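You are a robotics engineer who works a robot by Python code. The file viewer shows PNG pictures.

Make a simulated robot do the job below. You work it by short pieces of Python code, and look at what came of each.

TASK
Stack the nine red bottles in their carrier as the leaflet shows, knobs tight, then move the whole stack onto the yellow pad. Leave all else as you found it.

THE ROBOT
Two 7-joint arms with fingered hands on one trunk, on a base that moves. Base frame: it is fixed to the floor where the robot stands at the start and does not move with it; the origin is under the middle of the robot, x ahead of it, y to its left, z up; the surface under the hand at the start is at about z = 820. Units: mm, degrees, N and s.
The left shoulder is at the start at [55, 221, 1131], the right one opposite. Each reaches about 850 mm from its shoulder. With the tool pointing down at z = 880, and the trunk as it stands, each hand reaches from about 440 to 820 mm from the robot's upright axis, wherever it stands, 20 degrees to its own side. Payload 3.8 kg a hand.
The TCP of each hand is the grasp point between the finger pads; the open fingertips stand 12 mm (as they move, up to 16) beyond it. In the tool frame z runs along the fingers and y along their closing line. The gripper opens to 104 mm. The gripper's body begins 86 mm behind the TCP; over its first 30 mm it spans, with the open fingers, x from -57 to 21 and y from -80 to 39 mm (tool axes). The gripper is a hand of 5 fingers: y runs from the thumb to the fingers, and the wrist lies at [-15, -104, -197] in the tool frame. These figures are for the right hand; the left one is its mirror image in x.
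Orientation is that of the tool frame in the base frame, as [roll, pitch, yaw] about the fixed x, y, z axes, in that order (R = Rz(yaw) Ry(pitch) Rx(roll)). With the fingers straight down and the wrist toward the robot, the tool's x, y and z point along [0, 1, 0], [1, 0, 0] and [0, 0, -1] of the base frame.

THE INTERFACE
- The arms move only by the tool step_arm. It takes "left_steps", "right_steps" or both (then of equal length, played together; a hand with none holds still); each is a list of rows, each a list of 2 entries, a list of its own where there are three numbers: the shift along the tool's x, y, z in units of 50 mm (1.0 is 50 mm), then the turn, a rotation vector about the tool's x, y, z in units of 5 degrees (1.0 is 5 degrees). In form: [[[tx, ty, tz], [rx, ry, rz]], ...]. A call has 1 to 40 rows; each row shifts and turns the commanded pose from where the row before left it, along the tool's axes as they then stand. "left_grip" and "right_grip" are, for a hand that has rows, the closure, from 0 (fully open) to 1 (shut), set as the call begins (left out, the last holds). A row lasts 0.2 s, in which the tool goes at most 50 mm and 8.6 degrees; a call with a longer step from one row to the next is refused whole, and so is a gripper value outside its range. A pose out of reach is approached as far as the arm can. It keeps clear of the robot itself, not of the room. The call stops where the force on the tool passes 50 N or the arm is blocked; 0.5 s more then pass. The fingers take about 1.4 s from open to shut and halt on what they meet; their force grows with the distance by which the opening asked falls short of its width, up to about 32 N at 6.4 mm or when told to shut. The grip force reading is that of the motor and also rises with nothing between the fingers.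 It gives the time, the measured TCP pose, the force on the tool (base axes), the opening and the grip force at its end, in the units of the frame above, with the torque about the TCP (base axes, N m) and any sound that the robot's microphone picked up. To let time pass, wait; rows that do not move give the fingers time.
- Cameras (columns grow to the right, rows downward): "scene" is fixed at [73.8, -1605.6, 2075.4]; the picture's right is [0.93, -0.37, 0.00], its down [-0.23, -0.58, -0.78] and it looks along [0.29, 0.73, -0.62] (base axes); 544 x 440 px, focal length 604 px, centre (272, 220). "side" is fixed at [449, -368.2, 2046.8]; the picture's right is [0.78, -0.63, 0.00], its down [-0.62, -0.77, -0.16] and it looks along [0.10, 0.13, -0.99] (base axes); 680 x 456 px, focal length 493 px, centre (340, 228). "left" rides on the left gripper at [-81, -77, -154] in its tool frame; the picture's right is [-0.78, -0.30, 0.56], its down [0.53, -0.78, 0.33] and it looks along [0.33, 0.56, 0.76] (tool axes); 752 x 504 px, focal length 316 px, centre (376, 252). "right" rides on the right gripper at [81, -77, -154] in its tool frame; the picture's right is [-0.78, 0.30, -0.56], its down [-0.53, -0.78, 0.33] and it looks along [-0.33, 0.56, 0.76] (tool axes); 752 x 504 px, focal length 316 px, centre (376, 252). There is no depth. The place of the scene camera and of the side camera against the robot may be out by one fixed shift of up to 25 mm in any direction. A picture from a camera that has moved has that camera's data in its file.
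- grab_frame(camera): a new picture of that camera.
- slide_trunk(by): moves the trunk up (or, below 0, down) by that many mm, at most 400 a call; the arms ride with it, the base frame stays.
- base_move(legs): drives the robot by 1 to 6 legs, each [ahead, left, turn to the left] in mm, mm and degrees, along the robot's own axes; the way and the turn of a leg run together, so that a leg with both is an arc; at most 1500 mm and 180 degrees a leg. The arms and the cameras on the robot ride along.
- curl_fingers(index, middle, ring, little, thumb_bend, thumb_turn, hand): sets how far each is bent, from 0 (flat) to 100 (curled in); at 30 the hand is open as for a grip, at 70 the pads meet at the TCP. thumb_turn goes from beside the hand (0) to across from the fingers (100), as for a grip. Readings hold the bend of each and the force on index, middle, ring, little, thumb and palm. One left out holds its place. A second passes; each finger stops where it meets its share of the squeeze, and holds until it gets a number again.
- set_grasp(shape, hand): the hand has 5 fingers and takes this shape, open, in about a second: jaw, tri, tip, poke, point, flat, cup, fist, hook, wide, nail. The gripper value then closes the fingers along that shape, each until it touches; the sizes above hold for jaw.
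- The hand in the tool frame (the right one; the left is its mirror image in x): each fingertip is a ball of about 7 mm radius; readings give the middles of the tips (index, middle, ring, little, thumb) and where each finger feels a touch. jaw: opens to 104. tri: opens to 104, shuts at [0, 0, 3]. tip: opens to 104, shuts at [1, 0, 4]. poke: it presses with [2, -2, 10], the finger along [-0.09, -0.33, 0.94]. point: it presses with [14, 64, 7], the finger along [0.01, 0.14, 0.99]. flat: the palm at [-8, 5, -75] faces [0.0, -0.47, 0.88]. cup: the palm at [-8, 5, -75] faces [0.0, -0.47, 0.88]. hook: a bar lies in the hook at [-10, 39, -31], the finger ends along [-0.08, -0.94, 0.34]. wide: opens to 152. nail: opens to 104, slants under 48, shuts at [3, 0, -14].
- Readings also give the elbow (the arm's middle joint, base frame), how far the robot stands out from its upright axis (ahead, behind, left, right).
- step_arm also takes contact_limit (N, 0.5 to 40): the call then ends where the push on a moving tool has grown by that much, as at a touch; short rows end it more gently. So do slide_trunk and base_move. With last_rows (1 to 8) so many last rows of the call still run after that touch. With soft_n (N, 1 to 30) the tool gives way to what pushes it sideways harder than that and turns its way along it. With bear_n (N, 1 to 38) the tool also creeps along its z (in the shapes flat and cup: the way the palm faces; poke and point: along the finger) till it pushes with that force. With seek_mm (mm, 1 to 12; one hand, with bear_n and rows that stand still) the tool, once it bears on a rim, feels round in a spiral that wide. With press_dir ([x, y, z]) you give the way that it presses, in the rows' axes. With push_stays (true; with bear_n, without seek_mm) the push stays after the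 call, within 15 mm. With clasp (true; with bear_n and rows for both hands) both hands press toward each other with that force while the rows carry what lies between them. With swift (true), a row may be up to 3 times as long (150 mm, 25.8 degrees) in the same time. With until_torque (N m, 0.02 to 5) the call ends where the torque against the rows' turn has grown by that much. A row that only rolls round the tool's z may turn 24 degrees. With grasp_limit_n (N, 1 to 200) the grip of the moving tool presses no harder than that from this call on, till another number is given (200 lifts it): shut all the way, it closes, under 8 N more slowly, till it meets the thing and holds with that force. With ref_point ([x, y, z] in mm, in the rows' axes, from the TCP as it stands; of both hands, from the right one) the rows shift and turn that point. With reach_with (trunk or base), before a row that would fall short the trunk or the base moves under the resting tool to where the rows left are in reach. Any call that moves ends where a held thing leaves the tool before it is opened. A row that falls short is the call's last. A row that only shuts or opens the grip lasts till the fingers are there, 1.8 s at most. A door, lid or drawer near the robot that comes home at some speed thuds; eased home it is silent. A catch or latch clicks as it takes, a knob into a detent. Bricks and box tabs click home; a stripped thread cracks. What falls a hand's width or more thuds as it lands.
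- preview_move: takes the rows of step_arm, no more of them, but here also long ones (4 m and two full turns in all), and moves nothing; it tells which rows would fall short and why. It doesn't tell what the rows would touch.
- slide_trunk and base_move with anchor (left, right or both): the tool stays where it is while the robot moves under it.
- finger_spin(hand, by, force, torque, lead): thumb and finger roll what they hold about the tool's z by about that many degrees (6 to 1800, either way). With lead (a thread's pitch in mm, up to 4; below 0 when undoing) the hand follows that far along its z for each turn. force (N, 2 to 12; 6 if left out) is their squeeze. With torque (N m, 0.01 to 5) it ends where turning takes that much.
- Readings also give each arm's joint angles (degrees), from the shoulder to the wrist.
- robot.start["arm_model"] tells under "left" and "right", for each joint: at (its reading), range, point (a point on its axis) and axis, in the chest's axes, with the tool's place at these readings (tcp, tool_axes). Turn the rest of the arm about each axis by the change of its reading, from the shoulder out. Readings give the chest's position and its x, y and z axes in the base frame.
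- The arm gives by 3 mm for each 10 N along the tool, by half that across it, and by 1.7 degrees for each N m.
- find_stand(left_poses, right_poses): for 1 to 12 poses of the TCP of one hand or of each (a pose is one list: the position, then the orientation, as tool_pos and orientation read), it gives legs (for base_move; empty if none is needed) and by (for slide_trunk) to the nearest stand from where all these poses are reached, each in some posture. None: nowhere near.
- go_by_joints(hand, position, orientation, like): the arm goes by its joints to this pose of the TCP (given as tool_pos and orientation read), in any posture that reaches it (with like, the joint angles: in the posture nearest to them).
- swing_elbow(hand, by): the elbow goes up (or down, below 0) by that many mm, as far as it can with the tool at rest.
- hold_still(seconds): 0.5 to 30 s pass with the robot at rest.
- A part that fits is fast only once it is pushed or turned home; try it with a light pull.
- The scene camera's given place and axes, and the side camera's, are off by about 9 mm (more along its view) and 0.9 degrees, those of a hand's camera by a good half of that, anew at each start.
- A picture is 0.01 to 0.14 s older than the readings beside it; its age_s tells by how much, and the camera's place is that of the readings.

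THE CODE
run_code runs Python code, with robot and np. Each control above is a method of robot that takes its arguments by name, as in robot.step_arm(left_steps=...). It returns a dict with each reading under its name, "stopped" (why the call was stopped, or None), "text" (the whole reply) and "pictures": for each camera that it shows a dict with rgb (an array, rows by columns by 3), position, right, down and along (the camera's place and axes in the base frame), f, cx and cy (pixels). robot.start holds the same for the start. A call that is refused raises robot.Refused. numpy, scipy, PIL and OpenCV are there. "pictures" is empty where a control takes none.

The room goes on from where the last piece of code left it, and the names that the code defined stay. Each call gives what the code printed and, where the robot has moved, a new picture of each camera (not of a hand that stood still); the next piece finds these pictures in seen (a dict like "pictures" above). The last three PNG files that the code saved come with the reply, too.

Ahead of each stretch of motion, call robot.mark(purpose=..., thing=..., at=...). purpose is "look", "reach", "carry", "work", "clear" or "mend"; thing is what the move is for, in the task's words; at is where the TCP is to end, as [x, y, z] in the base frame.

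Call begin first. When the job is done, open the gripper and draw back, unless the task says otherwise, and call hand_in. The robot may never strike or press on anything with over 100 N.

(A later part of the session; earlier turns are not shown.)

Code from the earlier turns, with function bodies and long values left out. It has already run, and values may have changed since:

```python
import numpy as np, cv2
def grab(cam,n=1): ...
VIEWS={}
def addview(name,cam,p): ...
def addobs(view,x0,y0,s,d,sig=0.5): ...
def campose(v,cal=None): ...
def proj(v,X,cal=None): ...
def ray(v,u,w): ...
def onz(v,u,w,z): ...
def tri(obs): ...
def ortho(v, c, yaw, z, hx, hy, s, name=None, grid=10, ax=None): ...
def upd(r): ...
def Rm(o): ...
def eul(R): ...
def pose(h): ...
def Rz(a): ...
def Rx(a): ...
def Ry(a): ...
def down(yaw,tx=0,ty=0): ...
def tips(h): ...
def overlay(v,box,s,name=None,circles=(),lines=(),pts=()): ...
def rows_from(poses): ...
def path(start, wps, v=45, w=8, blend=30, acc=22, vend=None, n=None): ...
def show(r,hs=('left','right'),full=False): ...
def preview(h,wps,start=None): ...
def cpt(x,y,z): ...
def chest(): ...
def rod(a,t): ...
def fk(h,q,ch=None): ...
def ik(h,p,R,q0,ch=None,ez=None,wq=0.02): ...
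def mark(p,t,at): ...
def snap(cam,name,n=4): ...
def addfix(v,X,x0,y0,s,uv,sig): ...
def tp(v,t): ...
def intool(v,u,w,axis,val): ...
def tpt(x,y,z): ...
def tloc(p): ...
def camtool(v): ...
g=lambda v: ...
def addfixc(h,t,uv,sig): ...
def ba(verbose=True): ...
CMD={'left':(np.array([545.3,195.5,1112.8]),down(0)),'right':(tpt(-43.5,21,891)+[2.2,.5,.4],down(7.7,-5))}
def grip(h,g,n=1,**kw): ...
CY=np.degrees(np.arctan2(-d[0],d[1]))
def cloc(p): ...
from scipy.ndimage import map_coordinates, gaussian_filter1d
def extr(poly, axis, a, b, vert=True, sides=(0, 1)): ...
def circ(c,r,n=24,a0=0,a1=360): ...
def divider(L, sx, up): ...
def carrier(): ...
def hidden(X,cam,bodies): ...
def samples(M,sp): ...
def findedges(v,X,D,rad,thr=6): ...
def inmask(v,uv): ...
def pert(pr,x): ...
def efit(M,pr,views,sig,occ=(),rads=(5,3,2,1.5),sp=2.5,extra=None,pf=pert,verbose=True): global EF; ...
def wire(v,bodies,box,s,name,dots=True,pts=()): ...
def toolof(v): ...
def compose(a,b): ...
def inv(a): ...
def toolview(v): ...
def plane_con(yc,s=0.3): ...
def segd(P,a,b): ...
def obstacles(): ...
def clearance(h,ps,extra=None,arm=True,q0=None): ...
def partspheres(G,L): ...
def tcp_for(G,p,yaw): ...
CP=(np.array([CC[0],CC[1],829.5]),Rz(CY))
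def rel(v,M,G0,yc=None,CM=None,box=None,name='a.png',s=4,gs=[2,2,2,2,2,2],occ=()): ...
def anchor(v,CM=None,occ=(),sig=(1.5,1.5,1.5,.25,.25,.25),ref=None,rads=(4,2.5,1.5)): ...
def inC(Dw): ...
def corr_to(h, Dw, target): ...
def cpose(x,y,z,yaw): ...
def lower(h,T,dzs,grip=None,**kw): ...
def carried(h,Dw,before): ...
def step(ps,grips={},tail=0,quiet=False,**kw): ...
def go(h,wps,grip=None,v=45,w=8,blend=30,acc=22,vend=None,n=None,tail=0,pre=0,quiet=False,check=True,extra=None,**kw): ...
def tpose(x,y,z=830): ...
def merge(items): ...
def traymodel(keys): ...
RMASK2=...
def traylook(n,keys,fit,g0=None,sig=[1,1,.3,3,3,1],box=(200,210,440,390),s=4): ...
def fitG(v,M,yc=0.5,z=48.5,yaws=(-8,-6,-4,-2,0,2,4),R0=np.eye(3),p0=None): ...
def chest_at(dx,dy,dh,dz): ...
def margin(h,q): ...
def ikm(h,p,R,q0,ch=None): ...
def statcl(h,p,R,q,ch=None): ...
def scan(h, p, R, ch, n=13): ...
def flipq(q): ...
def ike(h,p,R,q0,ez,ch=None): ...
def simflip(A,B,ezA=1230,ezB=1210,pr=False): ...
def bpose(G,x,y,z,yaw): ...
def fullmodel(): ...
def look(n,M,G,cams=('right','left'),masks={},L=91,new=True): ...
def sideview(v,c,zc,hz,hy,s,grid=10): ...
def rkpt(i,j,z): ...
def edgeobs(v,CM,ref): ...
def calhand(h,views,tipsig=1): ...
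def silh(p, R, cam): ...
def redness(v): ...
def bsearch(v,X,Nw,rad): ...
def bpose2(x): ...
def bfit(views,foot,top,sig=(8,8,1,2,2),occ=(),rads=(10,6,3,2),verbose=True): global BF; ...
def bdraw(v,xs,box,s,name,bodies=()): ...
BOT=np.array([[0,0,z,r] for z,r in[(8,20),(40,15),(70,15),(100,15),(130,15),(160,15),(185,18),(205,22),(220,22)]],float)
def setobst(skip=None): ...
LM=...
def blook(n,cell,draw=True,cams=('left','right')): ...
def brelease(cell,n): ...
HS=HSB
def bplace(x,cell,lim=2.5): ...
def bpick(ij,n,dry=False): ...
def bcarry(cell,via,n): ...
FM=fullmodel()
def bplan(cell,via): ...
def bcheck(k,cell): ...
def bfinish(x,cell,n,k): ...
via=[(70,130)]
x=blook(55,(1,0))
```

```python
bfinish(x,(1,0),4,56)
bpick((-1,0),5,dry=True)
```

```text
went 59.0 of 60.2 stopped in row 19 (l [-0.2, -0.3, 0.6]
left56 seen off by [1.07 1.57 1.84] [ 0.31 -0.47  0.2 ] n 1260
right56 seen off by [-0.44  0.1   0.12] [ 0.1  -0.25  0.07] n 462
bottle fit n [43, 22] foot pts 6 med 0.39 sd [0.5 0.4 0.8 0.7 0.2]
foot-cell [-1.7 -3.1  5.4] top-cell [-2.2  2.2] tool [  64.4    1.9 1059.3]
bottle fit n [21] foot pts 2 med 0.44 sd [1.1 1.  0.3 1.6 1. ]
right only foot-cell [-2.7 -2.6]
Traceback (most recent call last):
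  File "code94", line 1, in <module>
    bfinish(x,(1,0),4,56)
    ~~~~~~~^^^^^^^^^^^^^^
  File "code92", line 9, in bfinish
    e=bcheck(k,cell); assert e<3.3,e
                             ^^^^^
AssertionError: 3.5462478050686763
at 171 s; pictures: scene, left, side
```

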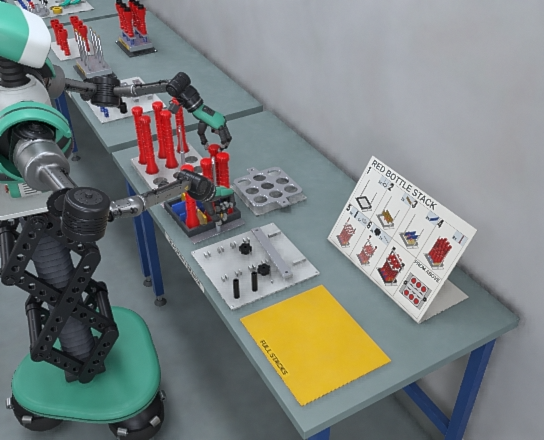

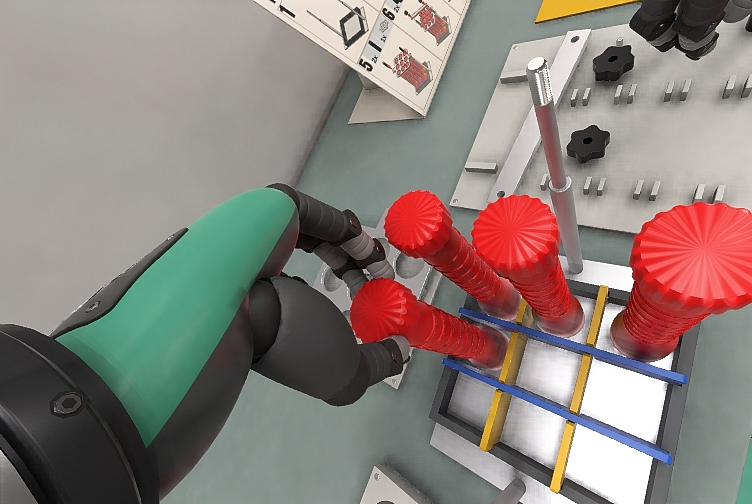

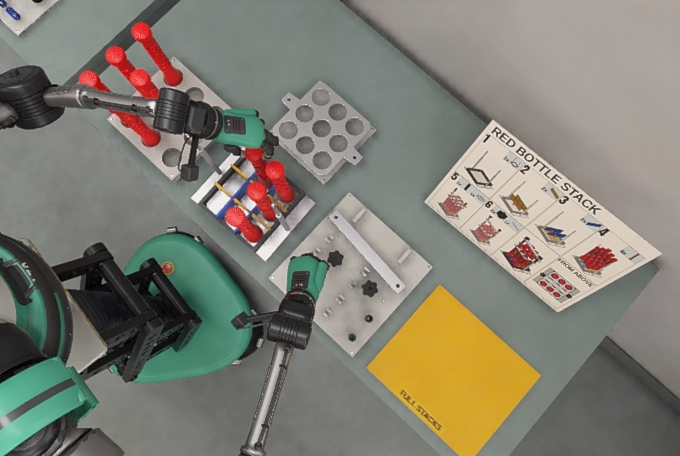

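```python
def along(x,va,vb):
    pa,Ra,_=campose(va); pb,Rb,_=campose(vb); T=lambda q: pb+Rb@(Ra.T@(q-pa))
    f=T(x[:3]); t=T(np.array([x[3],x[4],x[2]+235])); return np.array([*f,*t[:2]])
xs=along(x,'left55','left56'); print(cloc(xs[:3]).round(1),cloc([xs[3],xs[4],0]).round(1))
bdraw('left56',[xs],(330,230,650,450),3,'a.png',[(FM,CP)])
bdraw('right56',[xs],(200,0,460,190),5,'b.png',[(FM,CP)])
```

```text
[ 58.4  -0.7 829.4] [62.8  1.7  0. ]
at 171 s; pictures: a.png, b.png
```

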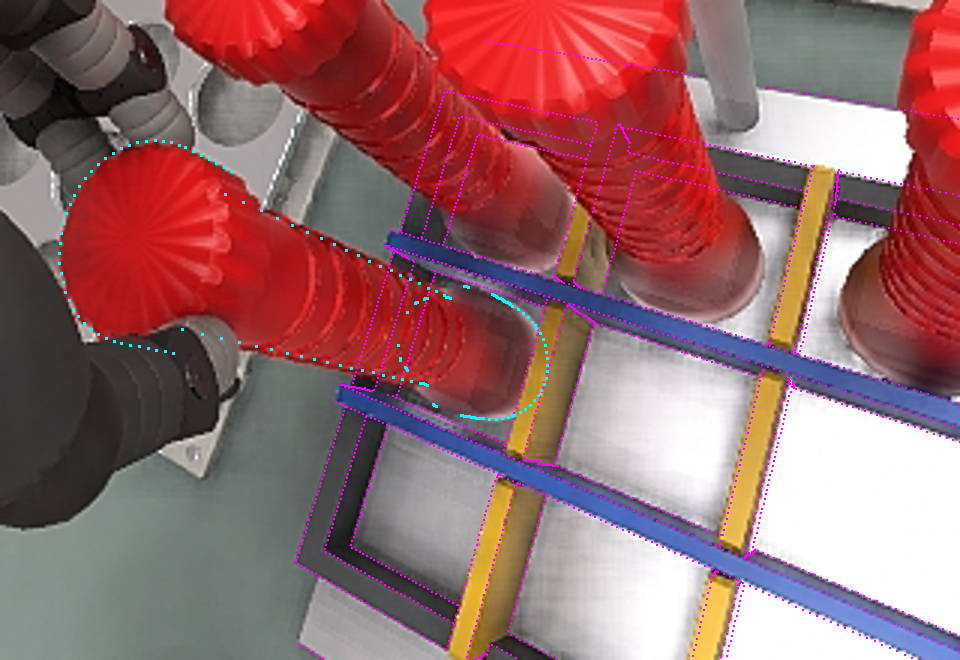

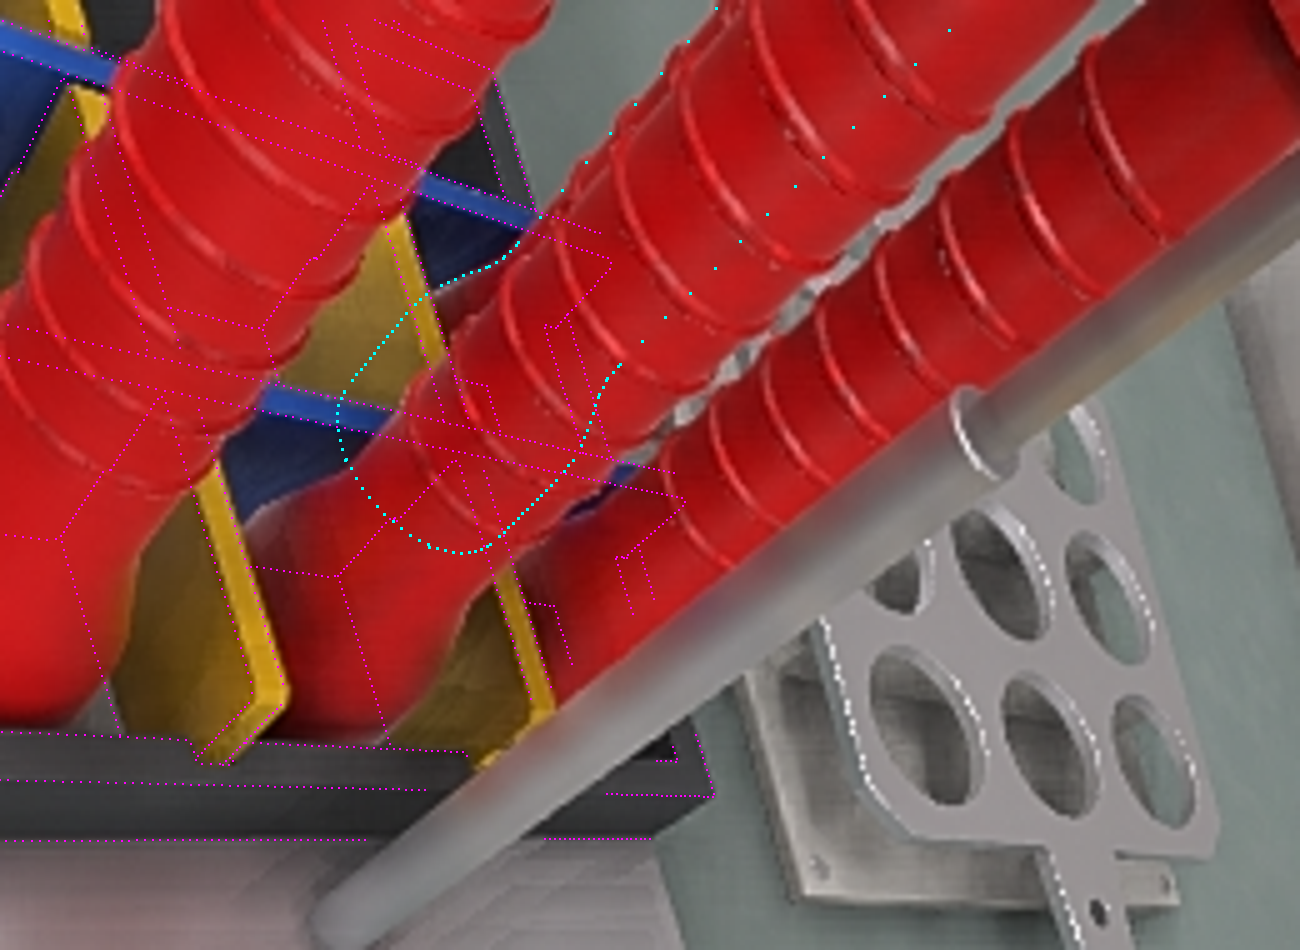

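```python
def bfinish(x,cell,n,k):
    r,ok=bplace(x,cell); assert ok
    blook(k,cell,draw=False,cams=('left',)); xs=along(x,f'left{k-1}',f'left{k}'); f=cloc(xs[:3])-[60*cell[0],58*cell[1],829.5]; print('carried along: foot-cell',f.round(1))
    assert np.linalg.norm(f[:2])<3 and abs(f[2])<4.5
    r=brelease(cell,n); assert r['stopped'] is None
r=brelease((1,0),4); assert r['stopped'] is None
bpick((-1,0),5,dry=True)
bpick((-1,0),5)
print(cloc(CMD['left'][0]))
for via in ([(-66,140),(-58,70)],[(-70,135),(-55,65)],[(-72,125),(-50,55)]): print(via,bplan((0,0),via))
```

```text
{'rodL': (11, 4, 6), 'b01': (46, 11, 12), 'b00': (20, 11, 3), 'b-11': (29, 11, 6), 'c1-1': (27, 0, 0), 'c10': (23, 0, 0)}
at bottle None [-0.9  0.1 -1. ] [0.0, 0.1, 0.1, 0.1, 0.0, 0.1]
grip 26.5 [14.4, 13.3, 0.0, 0.0, 29.6, 0.1] [[-7.5, 18.3, 4.4], [8.7, 18.4, 4.0], None, None, [0.0, -19.3, 3.3]]
[ -45.01  299.08 1056.  ]
[(-66, 140), (-58, 70)] {'rodL': (20, 7, 1), 'b01': (48, 0, 12), 'b00': (20, 0, 1), 'b-11': (29, 0, 6), 'c1-1': (41, 12, 26), 'c0-1': (16, 12, 26), 'c-1-1': (41, 12, 26), 'c10': (19, 12, 26)}
[(-70, 135), (-55, 65)] {'rodL': (22, 7, 1), 'b01': (48, 0, 12), 'b00': (20, 0, 1), 'b-11': (29, 0, 6), 'c1-1': (41, 12, 26), 'c0-1': (16, 12, 26), 'c-1-1': (41, 12, 26), 'c10': (19, 12, 26)}
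[(-72, 125), (-50, 55)] {'rodL': (24, 7, 3), 'b01': (48, 0, 12), 'b00': (20, 0, 1), 'b-11': (29, 0, 6), 'c1-1': (41, 12, 26), 'c0-1': (16, 12, 26), 'c-1-1': (41, 12, 26), 'c10': (19, 12, 26)}
at 178 s; pictures: scene, left, side
```

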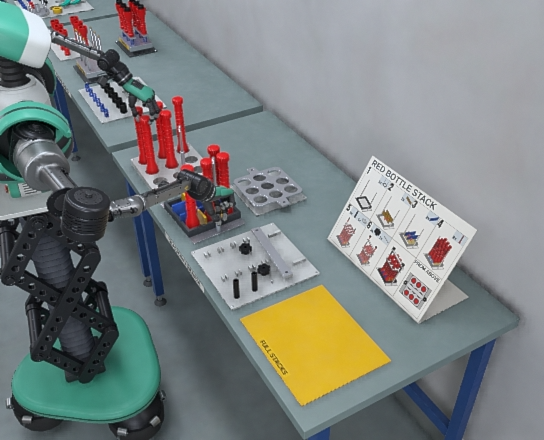

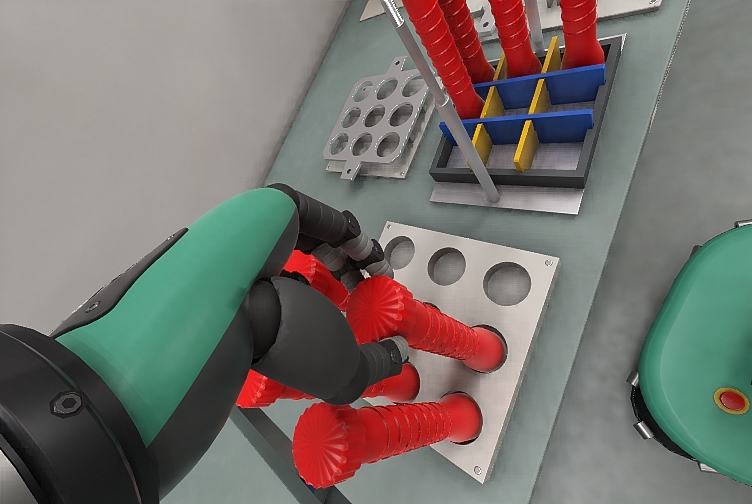

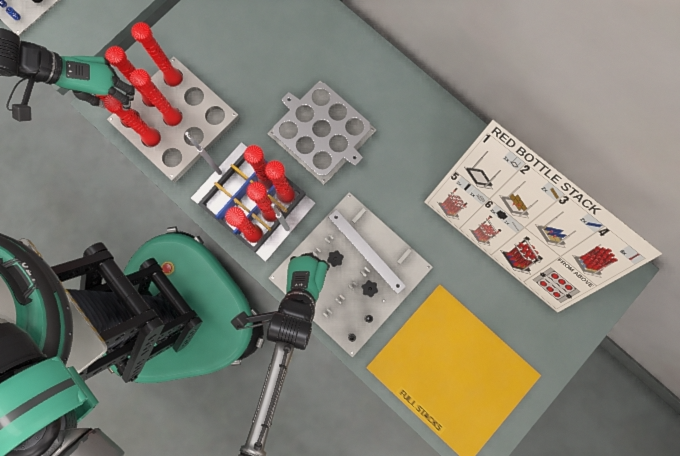

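```python
r=bcarry((0,0),[(-68,125),(-46,55)],5)
x=blook(57,(0,0))
p,R=toolof('left57'); print('foot in tool',(R.T@(x[:3]-p)).round(1),'top in tool',(R.T@(np.array([x[3],x[4],x[2]+235])-p)).round(1))
```

```text
clear {'rodL': (20, 7, 1), 'b01': (48, 0, 12), 'b00': (20, 0, 1), 'b-11': (29, 0, 6), 'c1-1': (41, 12, 26), 'c0-1': (16, 12, 26), 'c-1-1': (41, 12, 26), 'c10': (19, 12, 26)}
t 181.2 stopped: None
left [462.3, -20.7, 1119.1] [-179.9, -0.1, 55.7] F [0.2, -0.4, -0.7] T [-0.06, 0.02, 0.01] gap 25.0 ff [13.7, 15.7, 0.0, 0.0, 30.7, 0.0] err [-2.4  1.8  0.1] rows 13 q [ 58  23 -52 110  45 -89  30]
left57 seen off by [2.99 0.66 2.47] [ 0.25 -0.3   0.08] n 1039
right57 seen off by [-0.46  0.03  0.37] [ 0.15 -0.28  0.1 ] n 416
bottle fit n [64, 30] foot pts 58 med 0.29 sd [0.2 0.2 0.7 0.7 0.2]
foot-cell [ 0.8  6.6 57.4] top-cell [1.7 2.2] tool [  -1.3    2.6 1117.7]
foot in tool [  4.7  -0.8 230.7] top in tool [ 1.9  2.5 -4.3]
at 181 s; pictures: scene, left, side, a.png
```

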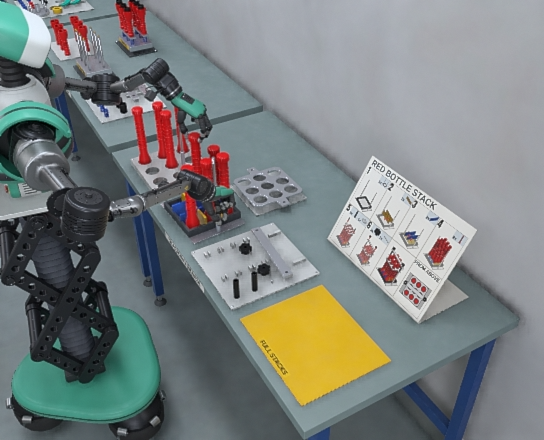

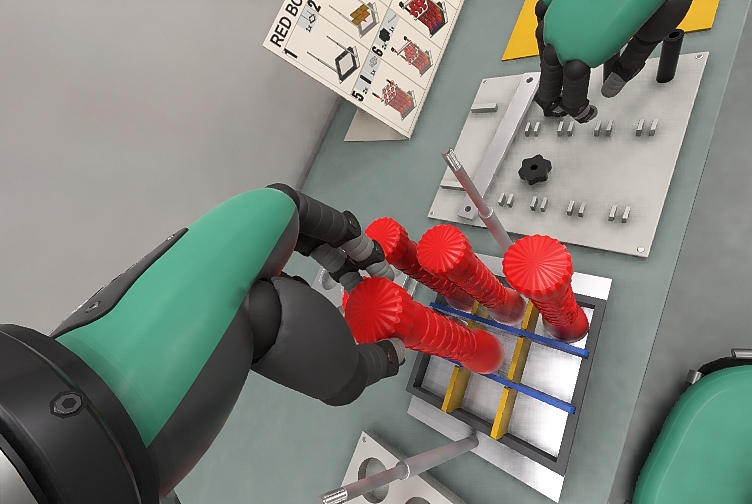

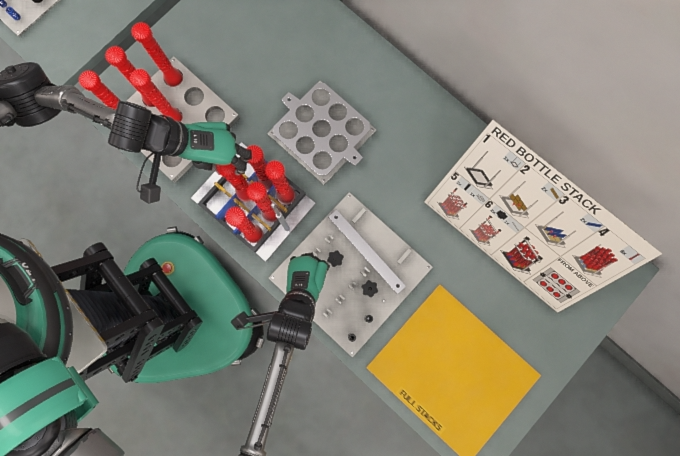

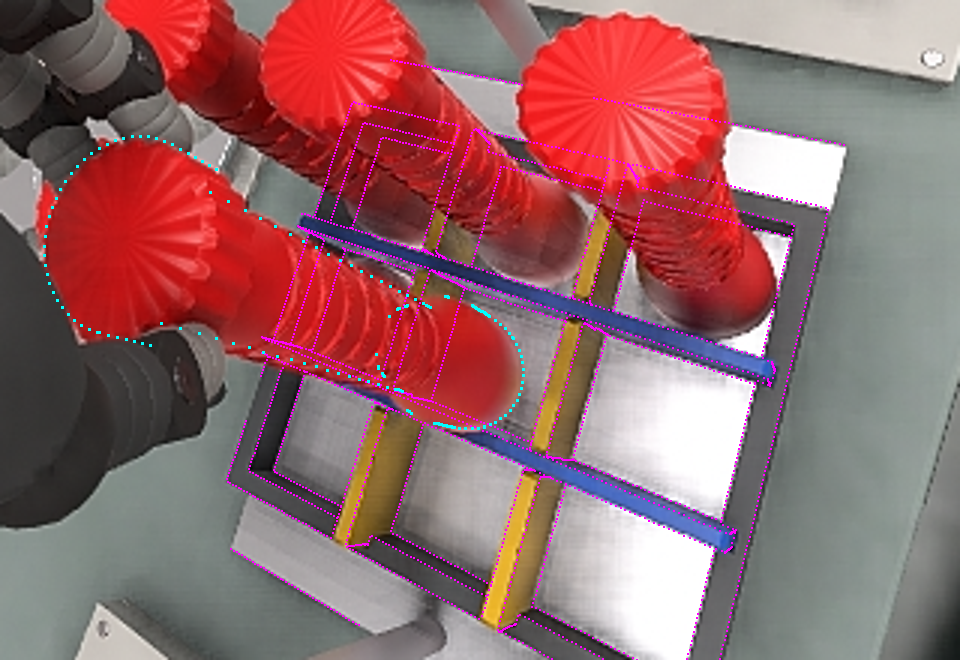

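```python
bdraw('right57',[x],(180,0,440,190),5,'b.png',[(FM,CP)])
p,R=toolof('left57'); top=p+R@[0,.3,-7.5]; foot=p+R@[0,.3,227.5]
x1=bfit(['left57'],foot,top,occ=[(FM,CP)]); print(cloc(x1[:3]).round(1),cloc([x1[3],x1[4],0]).round(1))
```

```text
bottle fit n [76] foot pts 41 med 0.29 sd [0.3 0.2 1.3 1.1 0.2]
[ -2.4   6.8 900.1] [-9.6  3.7  0. ]
at 181 s; pictures: b.png
```

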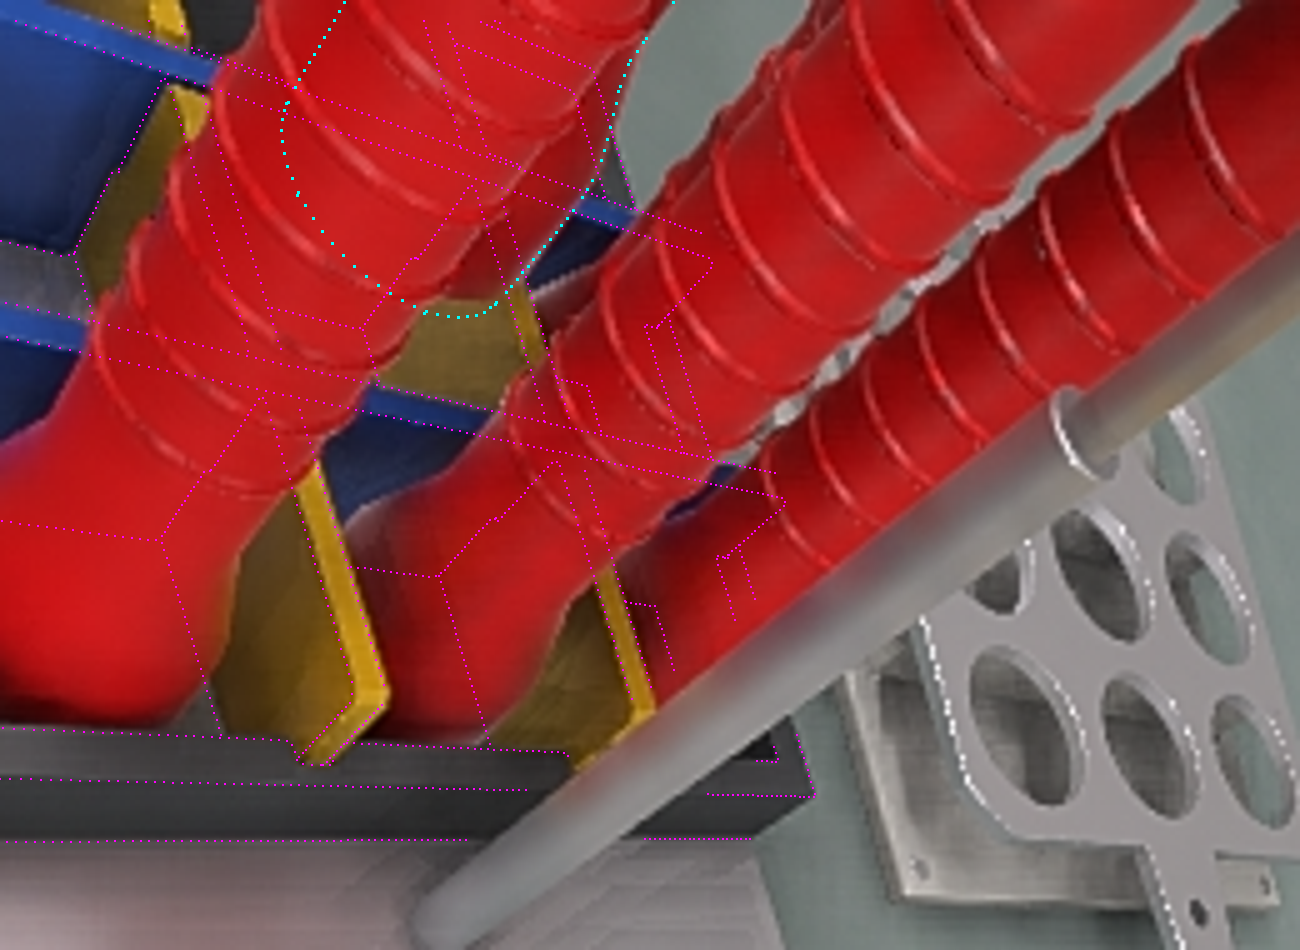

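```python
def blook(n,cell,draw=True,cams=('left','right'),fit=True):
    vs=[]; FM=fullmodel()
    for c in cams:
        v=snap(c,f'{c}{n}',2); VIEWS[v]['mask']=[LM] if c=='left' else [RMASK2]
        rd=cv2.dilate((redness(v)>.25).astype(np.uint8),np.ones((7,7),np.uint8)); cs,_=cv2.findContours(rd,cv2.RETR_EXTERNAL,cv2.CHAIN_APPROX_SIMPLE)
        VIEWS[v]['mask']=VIEWS[v]['mask']+[c_[:,0,:] for c_ in cs if len(c_)>8]
        anchor(v,FM,sig=(2,2,2,.3,.3,.3),rads=(5,3,1.5)); VIEWS[v]['mask']=VIEWS[v]['mask'][:1]; vs.append(v)
    if not fit: return
    p,R=toolof(vs[0]); top=p+R@[0,.3,-7.5]; foot=p+R@[0,.3,227.5]
    x=bfit(vs,foot,top,sig=(8,8,.05,2,2),occ=[(FM,CP)]); f=cloc(x[:3]); t=cloc([x[3],x[4],0])
    print('foot-cell',(f-[60*cell[0],58*cell[1],829.5]).round(1),'top-cell',(t[:2]-[60*cell[0],58*cell[1]]).round(1),'tool',cloc(p).round(1))
    if draw: bdraw(vs[0],[x],(330,230,650,450),3,'a.png',[(FM,CP)])
    return x
def bfinish(x,cell,n,k):
    r,ok=bplace(x,cell); assert ok
    blook(k,cell,cams=('left',),fit=False); xs=along(x,f'left{k-1}',f'left{k}'); f=cloc(xs[:3])-[60*cell[0],58*cell[1],829.5]; print('carried along: foot-cell',f.round(1))
    assert np.linalg.norm(f[:2])<3 and abs(f[2])<4.5
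    r=brelease(cell,n); assert r['stopped'] is None
x=blook(57,(0,0),draw=False,cams=('left',))
assert abs(cloc(x[:3])[0])<2
bfinish(x,(0,0),5,58)
bpick((0,0),6,dry=True)
```

```text
left57 seen off by [3.   0.67 2.44] [ 0.26 -0.3   0.07] n 1031
bottle fit n [65] foot pts 38 med 0.15 sd [0.4 0.2 0.1 0.3 0.2]
foot-cell [-1.1  7.  60.7] top-cell [-1.   2.6] tool [  -1.3    2.6 1117.7]
went 62.6 of 60.7 stopped in row 19 (l [0.0, -0.2, 0.9]
left58 seen off by [1.66 0.03 0.51] [ 0.5  -0.16  0.08] n 987
carried along: foot-cell [ 2.  -2.  -0.8]
{'rodL': (13, 4, 6), 'rodR': (58, 0, 4), 'b01': (29, 11, 6), 'b-11': (43, 11, 6), 'b11': (46, 11, 12), 'c1-1': (31, 0, 1), 'c0-1': (19, 0, 0), 'c10': (24, 0, 1)}
at 188 s; pictures: scene, left, side
```

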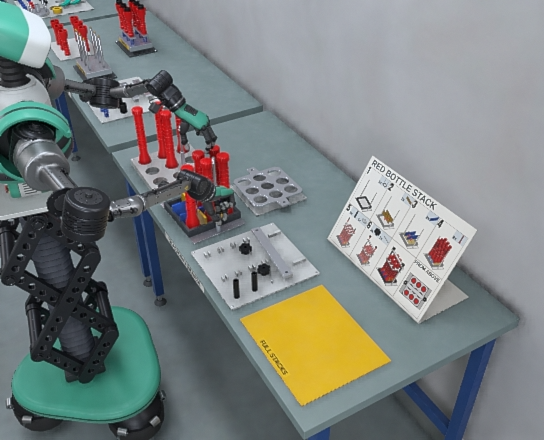

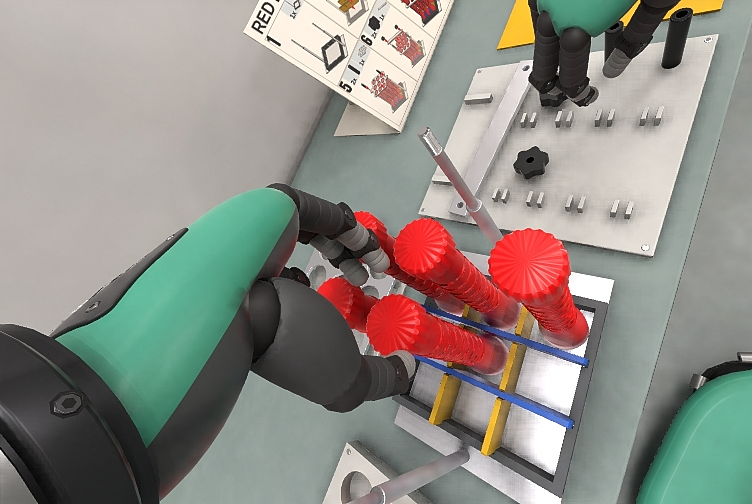

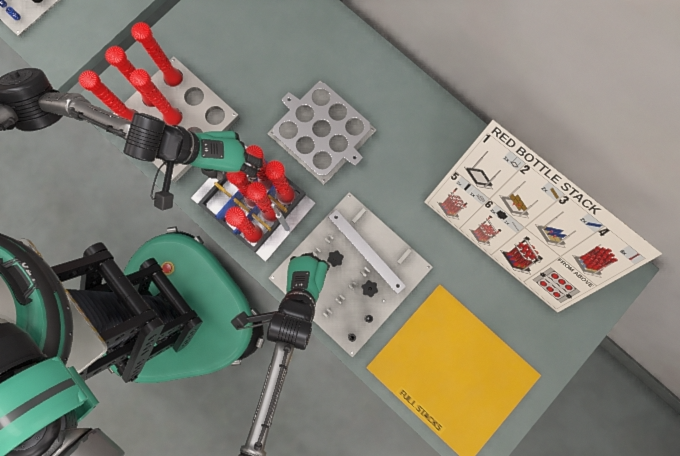

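```python
bpick((0,0),6)
print(cloc(CMD['left'][0]))
for via in ([(-70,130)],[(-74,135)]): print(via,bplan((-1,0),via))
via=[(-72,132)]; assert min(v[0] for v in bplan((-1,0),via).values())>12
r=bcarry((-1,0),via,6)
x=blook(59,(-1,0),cams=('left',))
```

```text
at bottle None [-0.4  0.8  0.1] [0.1, 0.0, 0.0, 0.0, 0.0, 0.0]
grip 26.7 [14.6, 14.4, 0.1, 0.1, 30.7, 0.0] [[-7.9, 18.0, 4.5], [7.9, 19.1, 3.2], None, None, [-1.5, -17.8, 2.9]]
[  29.9   295.32 1056.  ]
[(-70, 130)] {'rodL': (18, 7, 3), 'b01': (29, 0, 6), 'b-11': (44, 0, 6), 'b11': (48, 0, 12), 'c0-1': (41, 12, 26), 'c-1-1': (15, 12, 26), 'c00': (19, 12, 26)}
[(-74, 135)] {'rodL': (22, 7, 3), 'b01': (29, 0, 6), 'b-11': (44, 0, 6), 'b11': (48, 0, 12), 'c0-1': (41, 12, 26), 'c-1-1': (15, 12, 26), 'c00': (19, 12, 26)}
clear {'rodL': (20, 7, 3), 'b01': (29, 0, 6), 'b-11': (44, 0, 6), 'b11': (48, 0, 12), 'c0-1': (41, 12, 26), 'c-1-1': (15, 12, 26), 'c00': (19, 12, 26)}
t 195.8 stopped: None
left [406.0, -33.4, 1117.9] [-179.9, -0.2, 55.7] F [0.4, -0.1, 0.4] T [0.0, 0.0, 0.0] gap 26.2 ff [14.7, 15.7, 0.1, 0.0, 30.2, 0.0] err [ 0.3  0.1 -1.1] rows 13 q [ 56  23 -54 120  43 -94  38]
left59 seen off by [ 0.91 -0.02  1.07] [ 0.52 -0.19  0.17] n 661
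bottle fit n [90] foot pts 54 med 0.22 sd [0.2 0.1 0.1 0.3 0.2]
foot-cell [-0.4  2.1 60.7] top-cell [0.2 1.1] tool [ -58.5    2.2 1117.6]
at 196 s; pictures: scene, left, side, a.png
```

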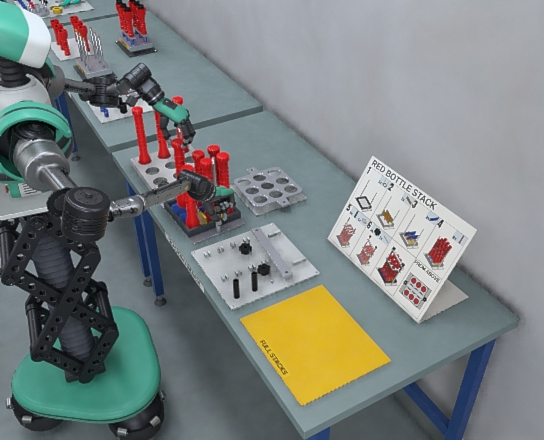

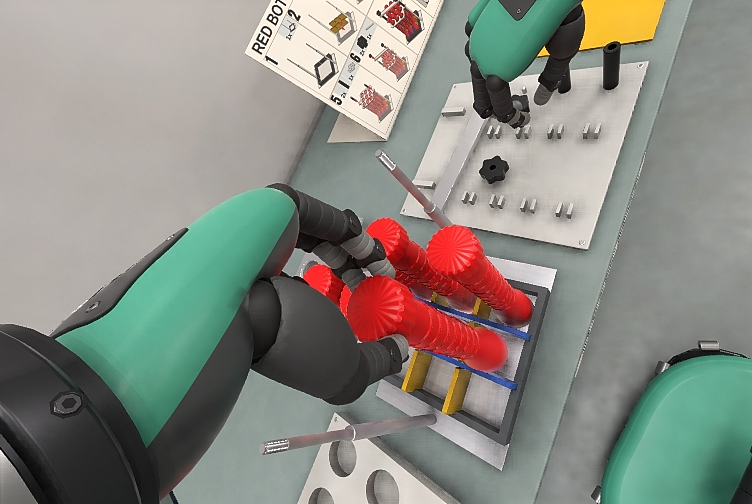

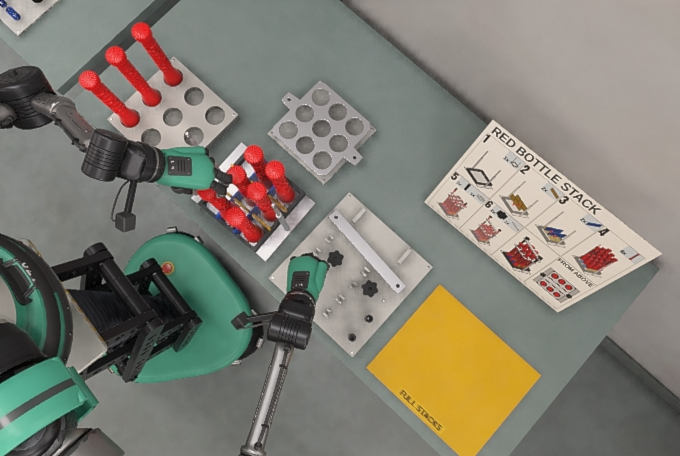

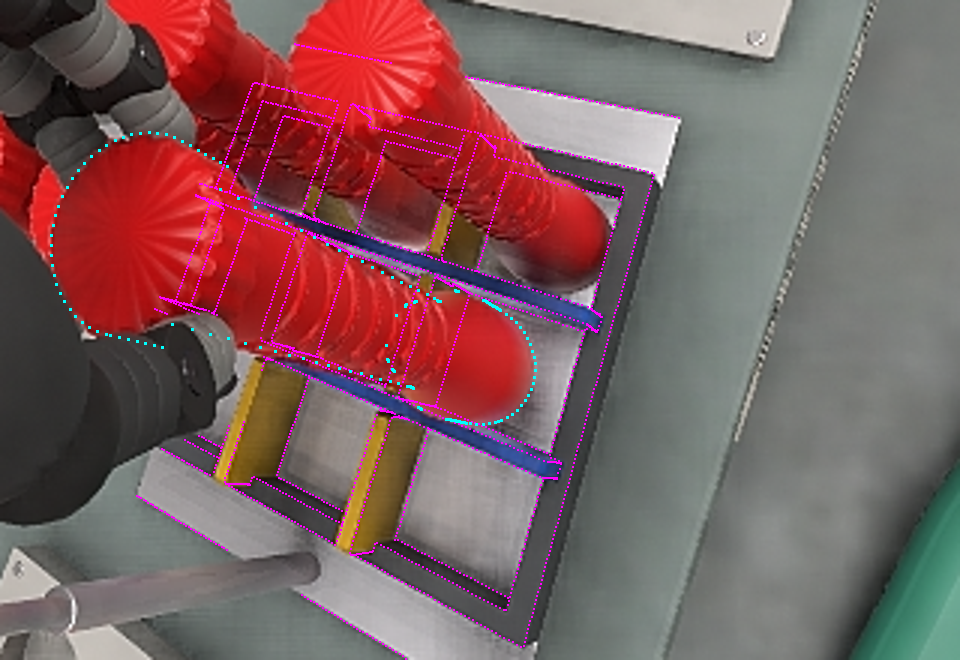

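```python
bfinish(x,(-1,0),6,60)
bpick((1,1),7,dry=True)
print(HS)
```

```text
went 61.2 of 60.7 stopped in row 18 (l [0.1, -0.4, 1.5]
left60 seen off by [ 0.53 -0.06  1.36] [ 0.46 -0.21  0.14] n 671
carried along: foot-cell [-0.6 -0.3 -0.1]
{'rodL': (18, 5, 0), 'b01': (26, 13, 6), 'c0-1': (35, 0, 1), 'c-1-1': (22, 0, 0), 'c00': (23, 0, 1), 'c-10': (21, 0, 6)}
[[   9.   32.    4.    9.]
 [  -9.   32.    4.    9.]
 [   9.   41.   -9.    9.]
 [  -9.   41.   -9.    9.]
 [   9.   44.  -35.   10.]
 [  -9.   44.  -35.   10.]
 [   0.  -33.    3.   10.]
 [   0.  -36.  -15.   11.]
 [   5.  -40.  -50.   22.]
 [  10.   28.  -70.   14.]
 [ -15.   28.  -70.   14.]
 [ -42.   25.  -70.   16.]
 [ -35.   15.  -40.   22.]
 [ -15.  -10.  -95.   42.]
 [ -15.  -55. -135.   45.]
 [ -15.  -80. -165.   45.]
 [ -15. -104. -197.   50.]
 [  81.  -77. -154.   28.]
 [  45.  -80. -165.   15.]]
at 202 s; pictures: scene, left, side
```

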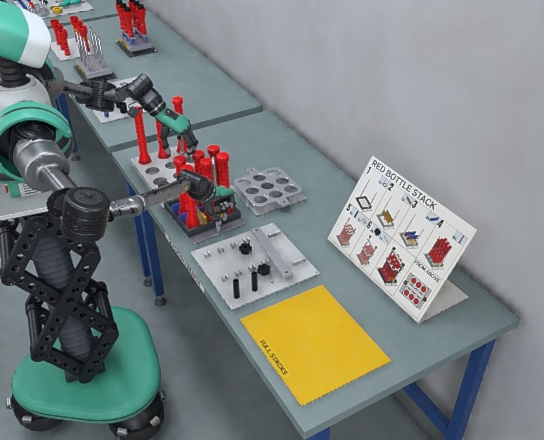

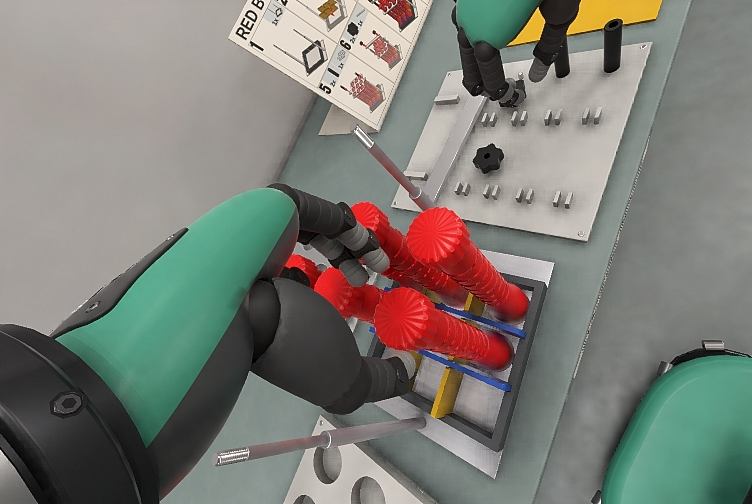

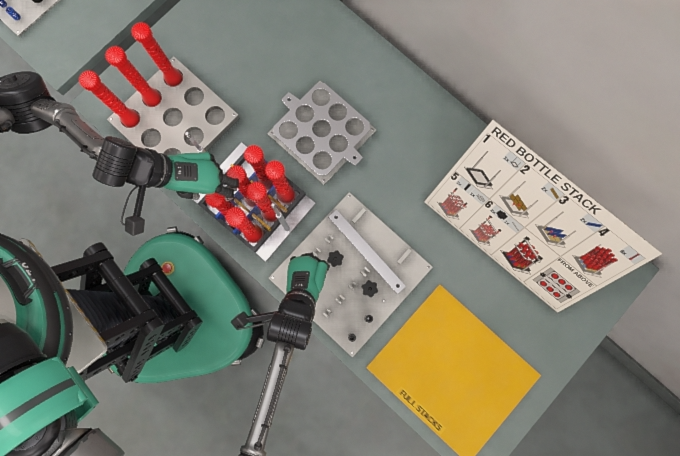

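```python
def spherecl(p,R,h='left'):
    S=HS.copy()
    if h=='left': S[:,0]*=-1
    P=p+S[:,:3]@R.T
    return {n:(round(float((segd(P,a,b)-S[:,3]-r).min()),1),int((segd(P,a,b)-S[:,3]-r).argmin())) for n,a,b,r in obstacles() if (segd(P,a,b)-S[:,3]-r).min()<25}
for cell in [(1,1),(0,1),(-1,1)]:
    for yaw in (-45,-55,-35):
        print(cell,yaw,spherecl(cpt(60*cell[0],58*cell[1],1057),down(CY+yaw)))
print([o for o in obstacles() if 'rod' in o[0]])
```

```text
(1, 1) -45 {'rodL': (12.0, 8), 'c10': (5.7, 0)}
(1, 1) -55 {'rodL': (12.1, 8), 'c10': (1.4, 0)}
(1, 1) -35 {'rodL': (14.2, 8), 'c10': (10.9, 0)}
(0, 1) -45 {'rodL': (8.5, 13), 'c10': (19.5, 3), 'c00': (5.7, 0)}
(0, 1) -55 {'rodL': (7.6, 8), 'c10': (18.0, 3), 'c00': (1.4, 0)}
(0, 1) -35 {'rodL': (8.2, 13), 'c10': (18.1, 2), 'c00': (10.9, 0)}
(-1, 1) -45 {'rodL': (18.3, 12), 'c00': (19.5, 3), 'c-10': (5.7, 0)}
(-1, 1) -55 {'rodL': (22.9, 12), 'c00': (18.0, 3), 'c-10': (1.4, 0)}
(-1, 1) -35 {'rodL': (15.2, 12), 'c00': (18.1, 2), 'c-10': (10.9, 0)}
[('rodL', array([443.9 ,  89.11, 830.  ]), array([ 443.9 ,   89.11, 1108.  ]), 7), ('rodR', array([ 485.17, -132.07,  830.  ]), array([ 485.17, -132.07, 1108.  ]), 7)]
at 202 s; pictures: none, as the robot has not moved
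```

```python
bpick((1,1),7)
print(cloc(CMD['left'][0]))
for via in ([(72,130)],[(70,110)]): print(via,bplan((1,1),via))
via=[(70,125)]; assert min(v[0] for v in bplan((1,1),via).values())>12
r=bcarry((1,1),via,7)
x=blook(61,(1,1),cams=('left',))
```

```text
at bottle None [1.1 3.7 0.1] [0.1, 0.0, 0.0, 0.0, 0.0, 0.0]
grip 28.6 [11.1, 11.2, 0.0, 0.0, 22.6, 0.0] [[-7.9, 16.9, 4.0], [7.0, 17.4, 4.2], None, None, [-0.3, -19.9, 3.1]]
[ 108.56  366.47 1056.  ]
[(72, 130)] {'rodL': (25, 10, 6), 'b01': (26, 0, 6), 'c10': (16, 12, 26), 'c00': (41, 12, 26)}
[(70, 110)] {'rodL': (26, 10, 6), 'b01': (26, 0, 6), 'c10': (16, 12, 26), 'c00': (41, 12, 26)}
clear {'rodL': (25, 10, 6), 'b01': (26, 0, 6), 'c10': (16, 12, 26), 'c00': (41, 12, 26)}
t 210.1 stopped: None
left [513.9, 46.8, 1117.5] [-179.9, -0.1, 55.7] F [-0.6, -0.1, 0.1] T [-0.01, 0.0, 0.03] gap 25.5 ff [16.5, 13.2, 0.0, 0.0, 31.2, 0.1] err [ 0.8  1.2 -1.5] rows 13 q [ 57  28 -45 103  50 -85  18]
left61 seen off by [ 2.09  1.47 -0.78] [ 0.55 -0.24  0.26] n 916
bottle fit n [62] foot pts 21 med 0.52 sd [0.9 0.3 0.1 0.3 0.2]
foot-cell [-6.7  1.1 59.9] top-cell [0.3 0.4] tool [  61.8   59.1 1116.9]
at 210 s; pictures: scene, left, side, a.png
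```

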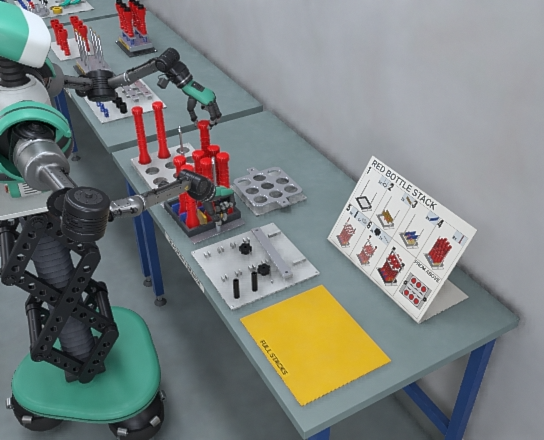

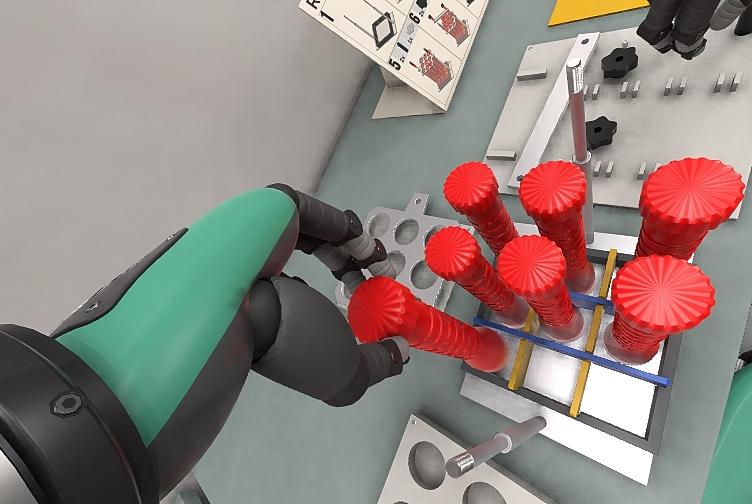

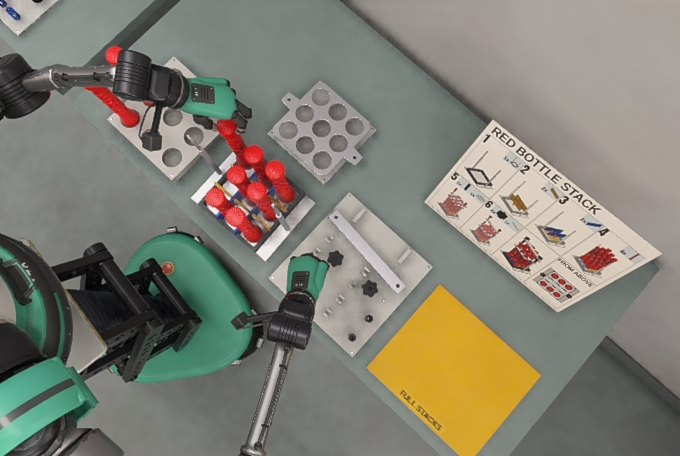

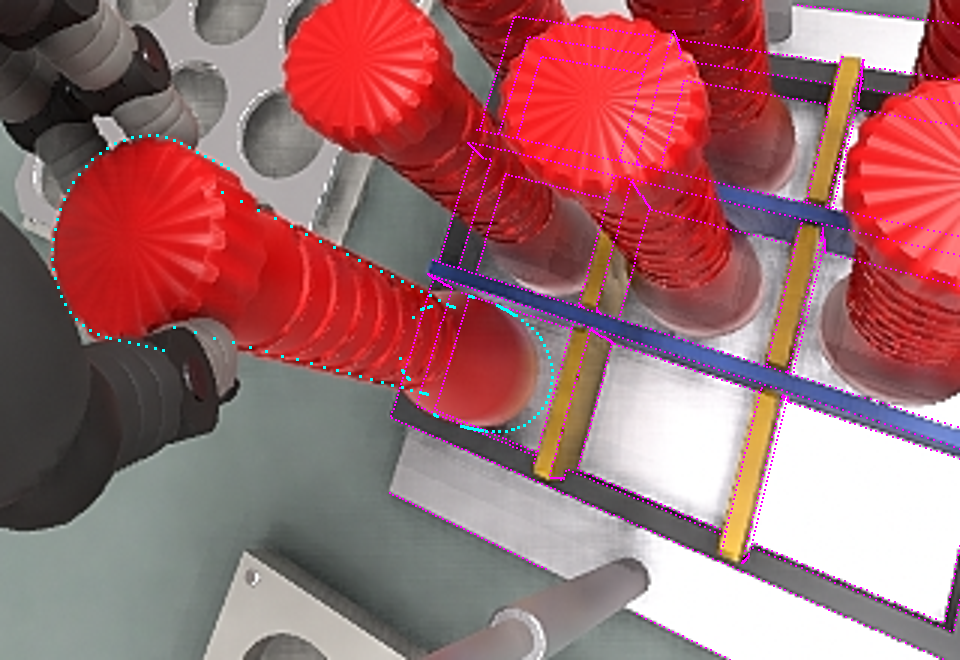

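```python
p,R=toolof('left61'); top=p+R@[0,.3,-7.5]; foot=p+R@[0,.3,227.5]
x=bfit(['left61'],foot,top,sig=(8,8,.05,2,2),occ=[(FM,CP)],rads=(4,4,3,2)); print(cloc(x[:3]).round(1),cloc([x[3],x[4],0]).round(1))
bdraw('left61',[x],(420,300,540,400),8,'a.png',[(FM,CP)])
```

```text
bottle fit n [62] foot pts 21 med 0.53 sd [0.9 0.3 0.1 0.3 0.2]
[ 53.4  59.1 889.4] [60.4 58.4  0. ]
at 210 s; pictures: a.png
```

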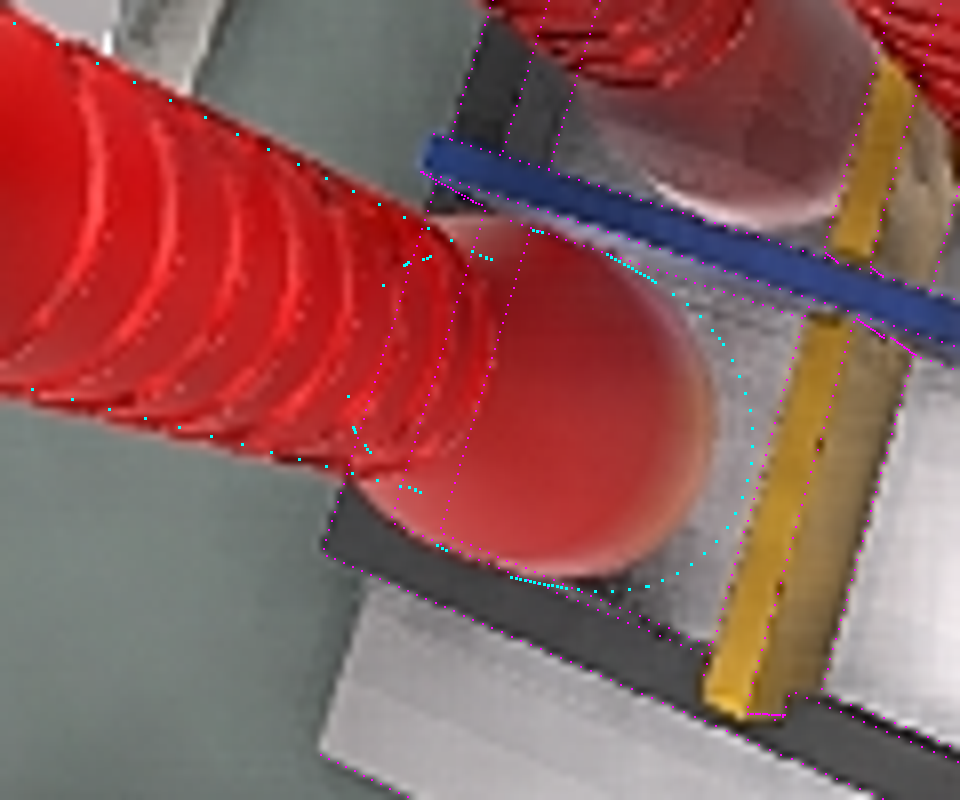

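```python
def ffit(v,foot,top,span=9):
    img=VIEWS[v]['rgb'].astype(np.float32); cp=campose(v)[0]; best=None
    def score(f):
        x=np.array([*f,*top[:2]]); p,R=bpose2(x); P,N=silh(p,R,cp); k=(P[:,2]<12); P=P[k]; N=N[k]; X=p+P@R.T
        uv=proj(v,X); n=proj(v,X+N@R.T*.5)-uv; n/=np.linalg.norm(n,axis=1)[:,None]
        S=lambda q: np.stack([map_coordinates(img[...,c],[q[:,1]-.5,q[:,0]-.5],order=1) for c in range(3)],1)
        return np.mean(np.sqrt(np.linalg.norm(S(uv+.7*n)-S(uv-.7*n),axis=1)))
    g=np.arange(-span,span+.1,1.); sc=[(score(foot+[a,b,0]),a,b) for a in g for b in g]; _,a0,b0=max(sc)
    g=np.arange(-1,1.01,.25); s,a,b=max((score(foot+[a0+a,b0+b,0]),a0+a,b0+b) for a in g for b in g)
    return np.array([*(foot+[a,b,0]),*top[:2]])
x=ffit('left61',foot,np.array([x[3],x[4],0])); print(cloc(x[:3]).round(1))
bdraw('left61',[x],(420,300,540,400),8,'a.png',[(FM,CP)])
for k in (53,55,57,59):
    p_,R_=toolof(f'left{k}'); print(k,cloc(ffit(f'left{k}',p_+R_@[0,.3,227.5],p_+R_@[0,.3,-7.5])[:3]).round(1))
```

```text
[ 58.2  59.1 889.4]
53 [-58.7 -56.4 889. ]
55 [ 55.8  -2.  892.1]
57 [ -0.3   7.6 890.2]
59 [-60.1   3.  890.1]
at 210 s; pictures: a.png
```

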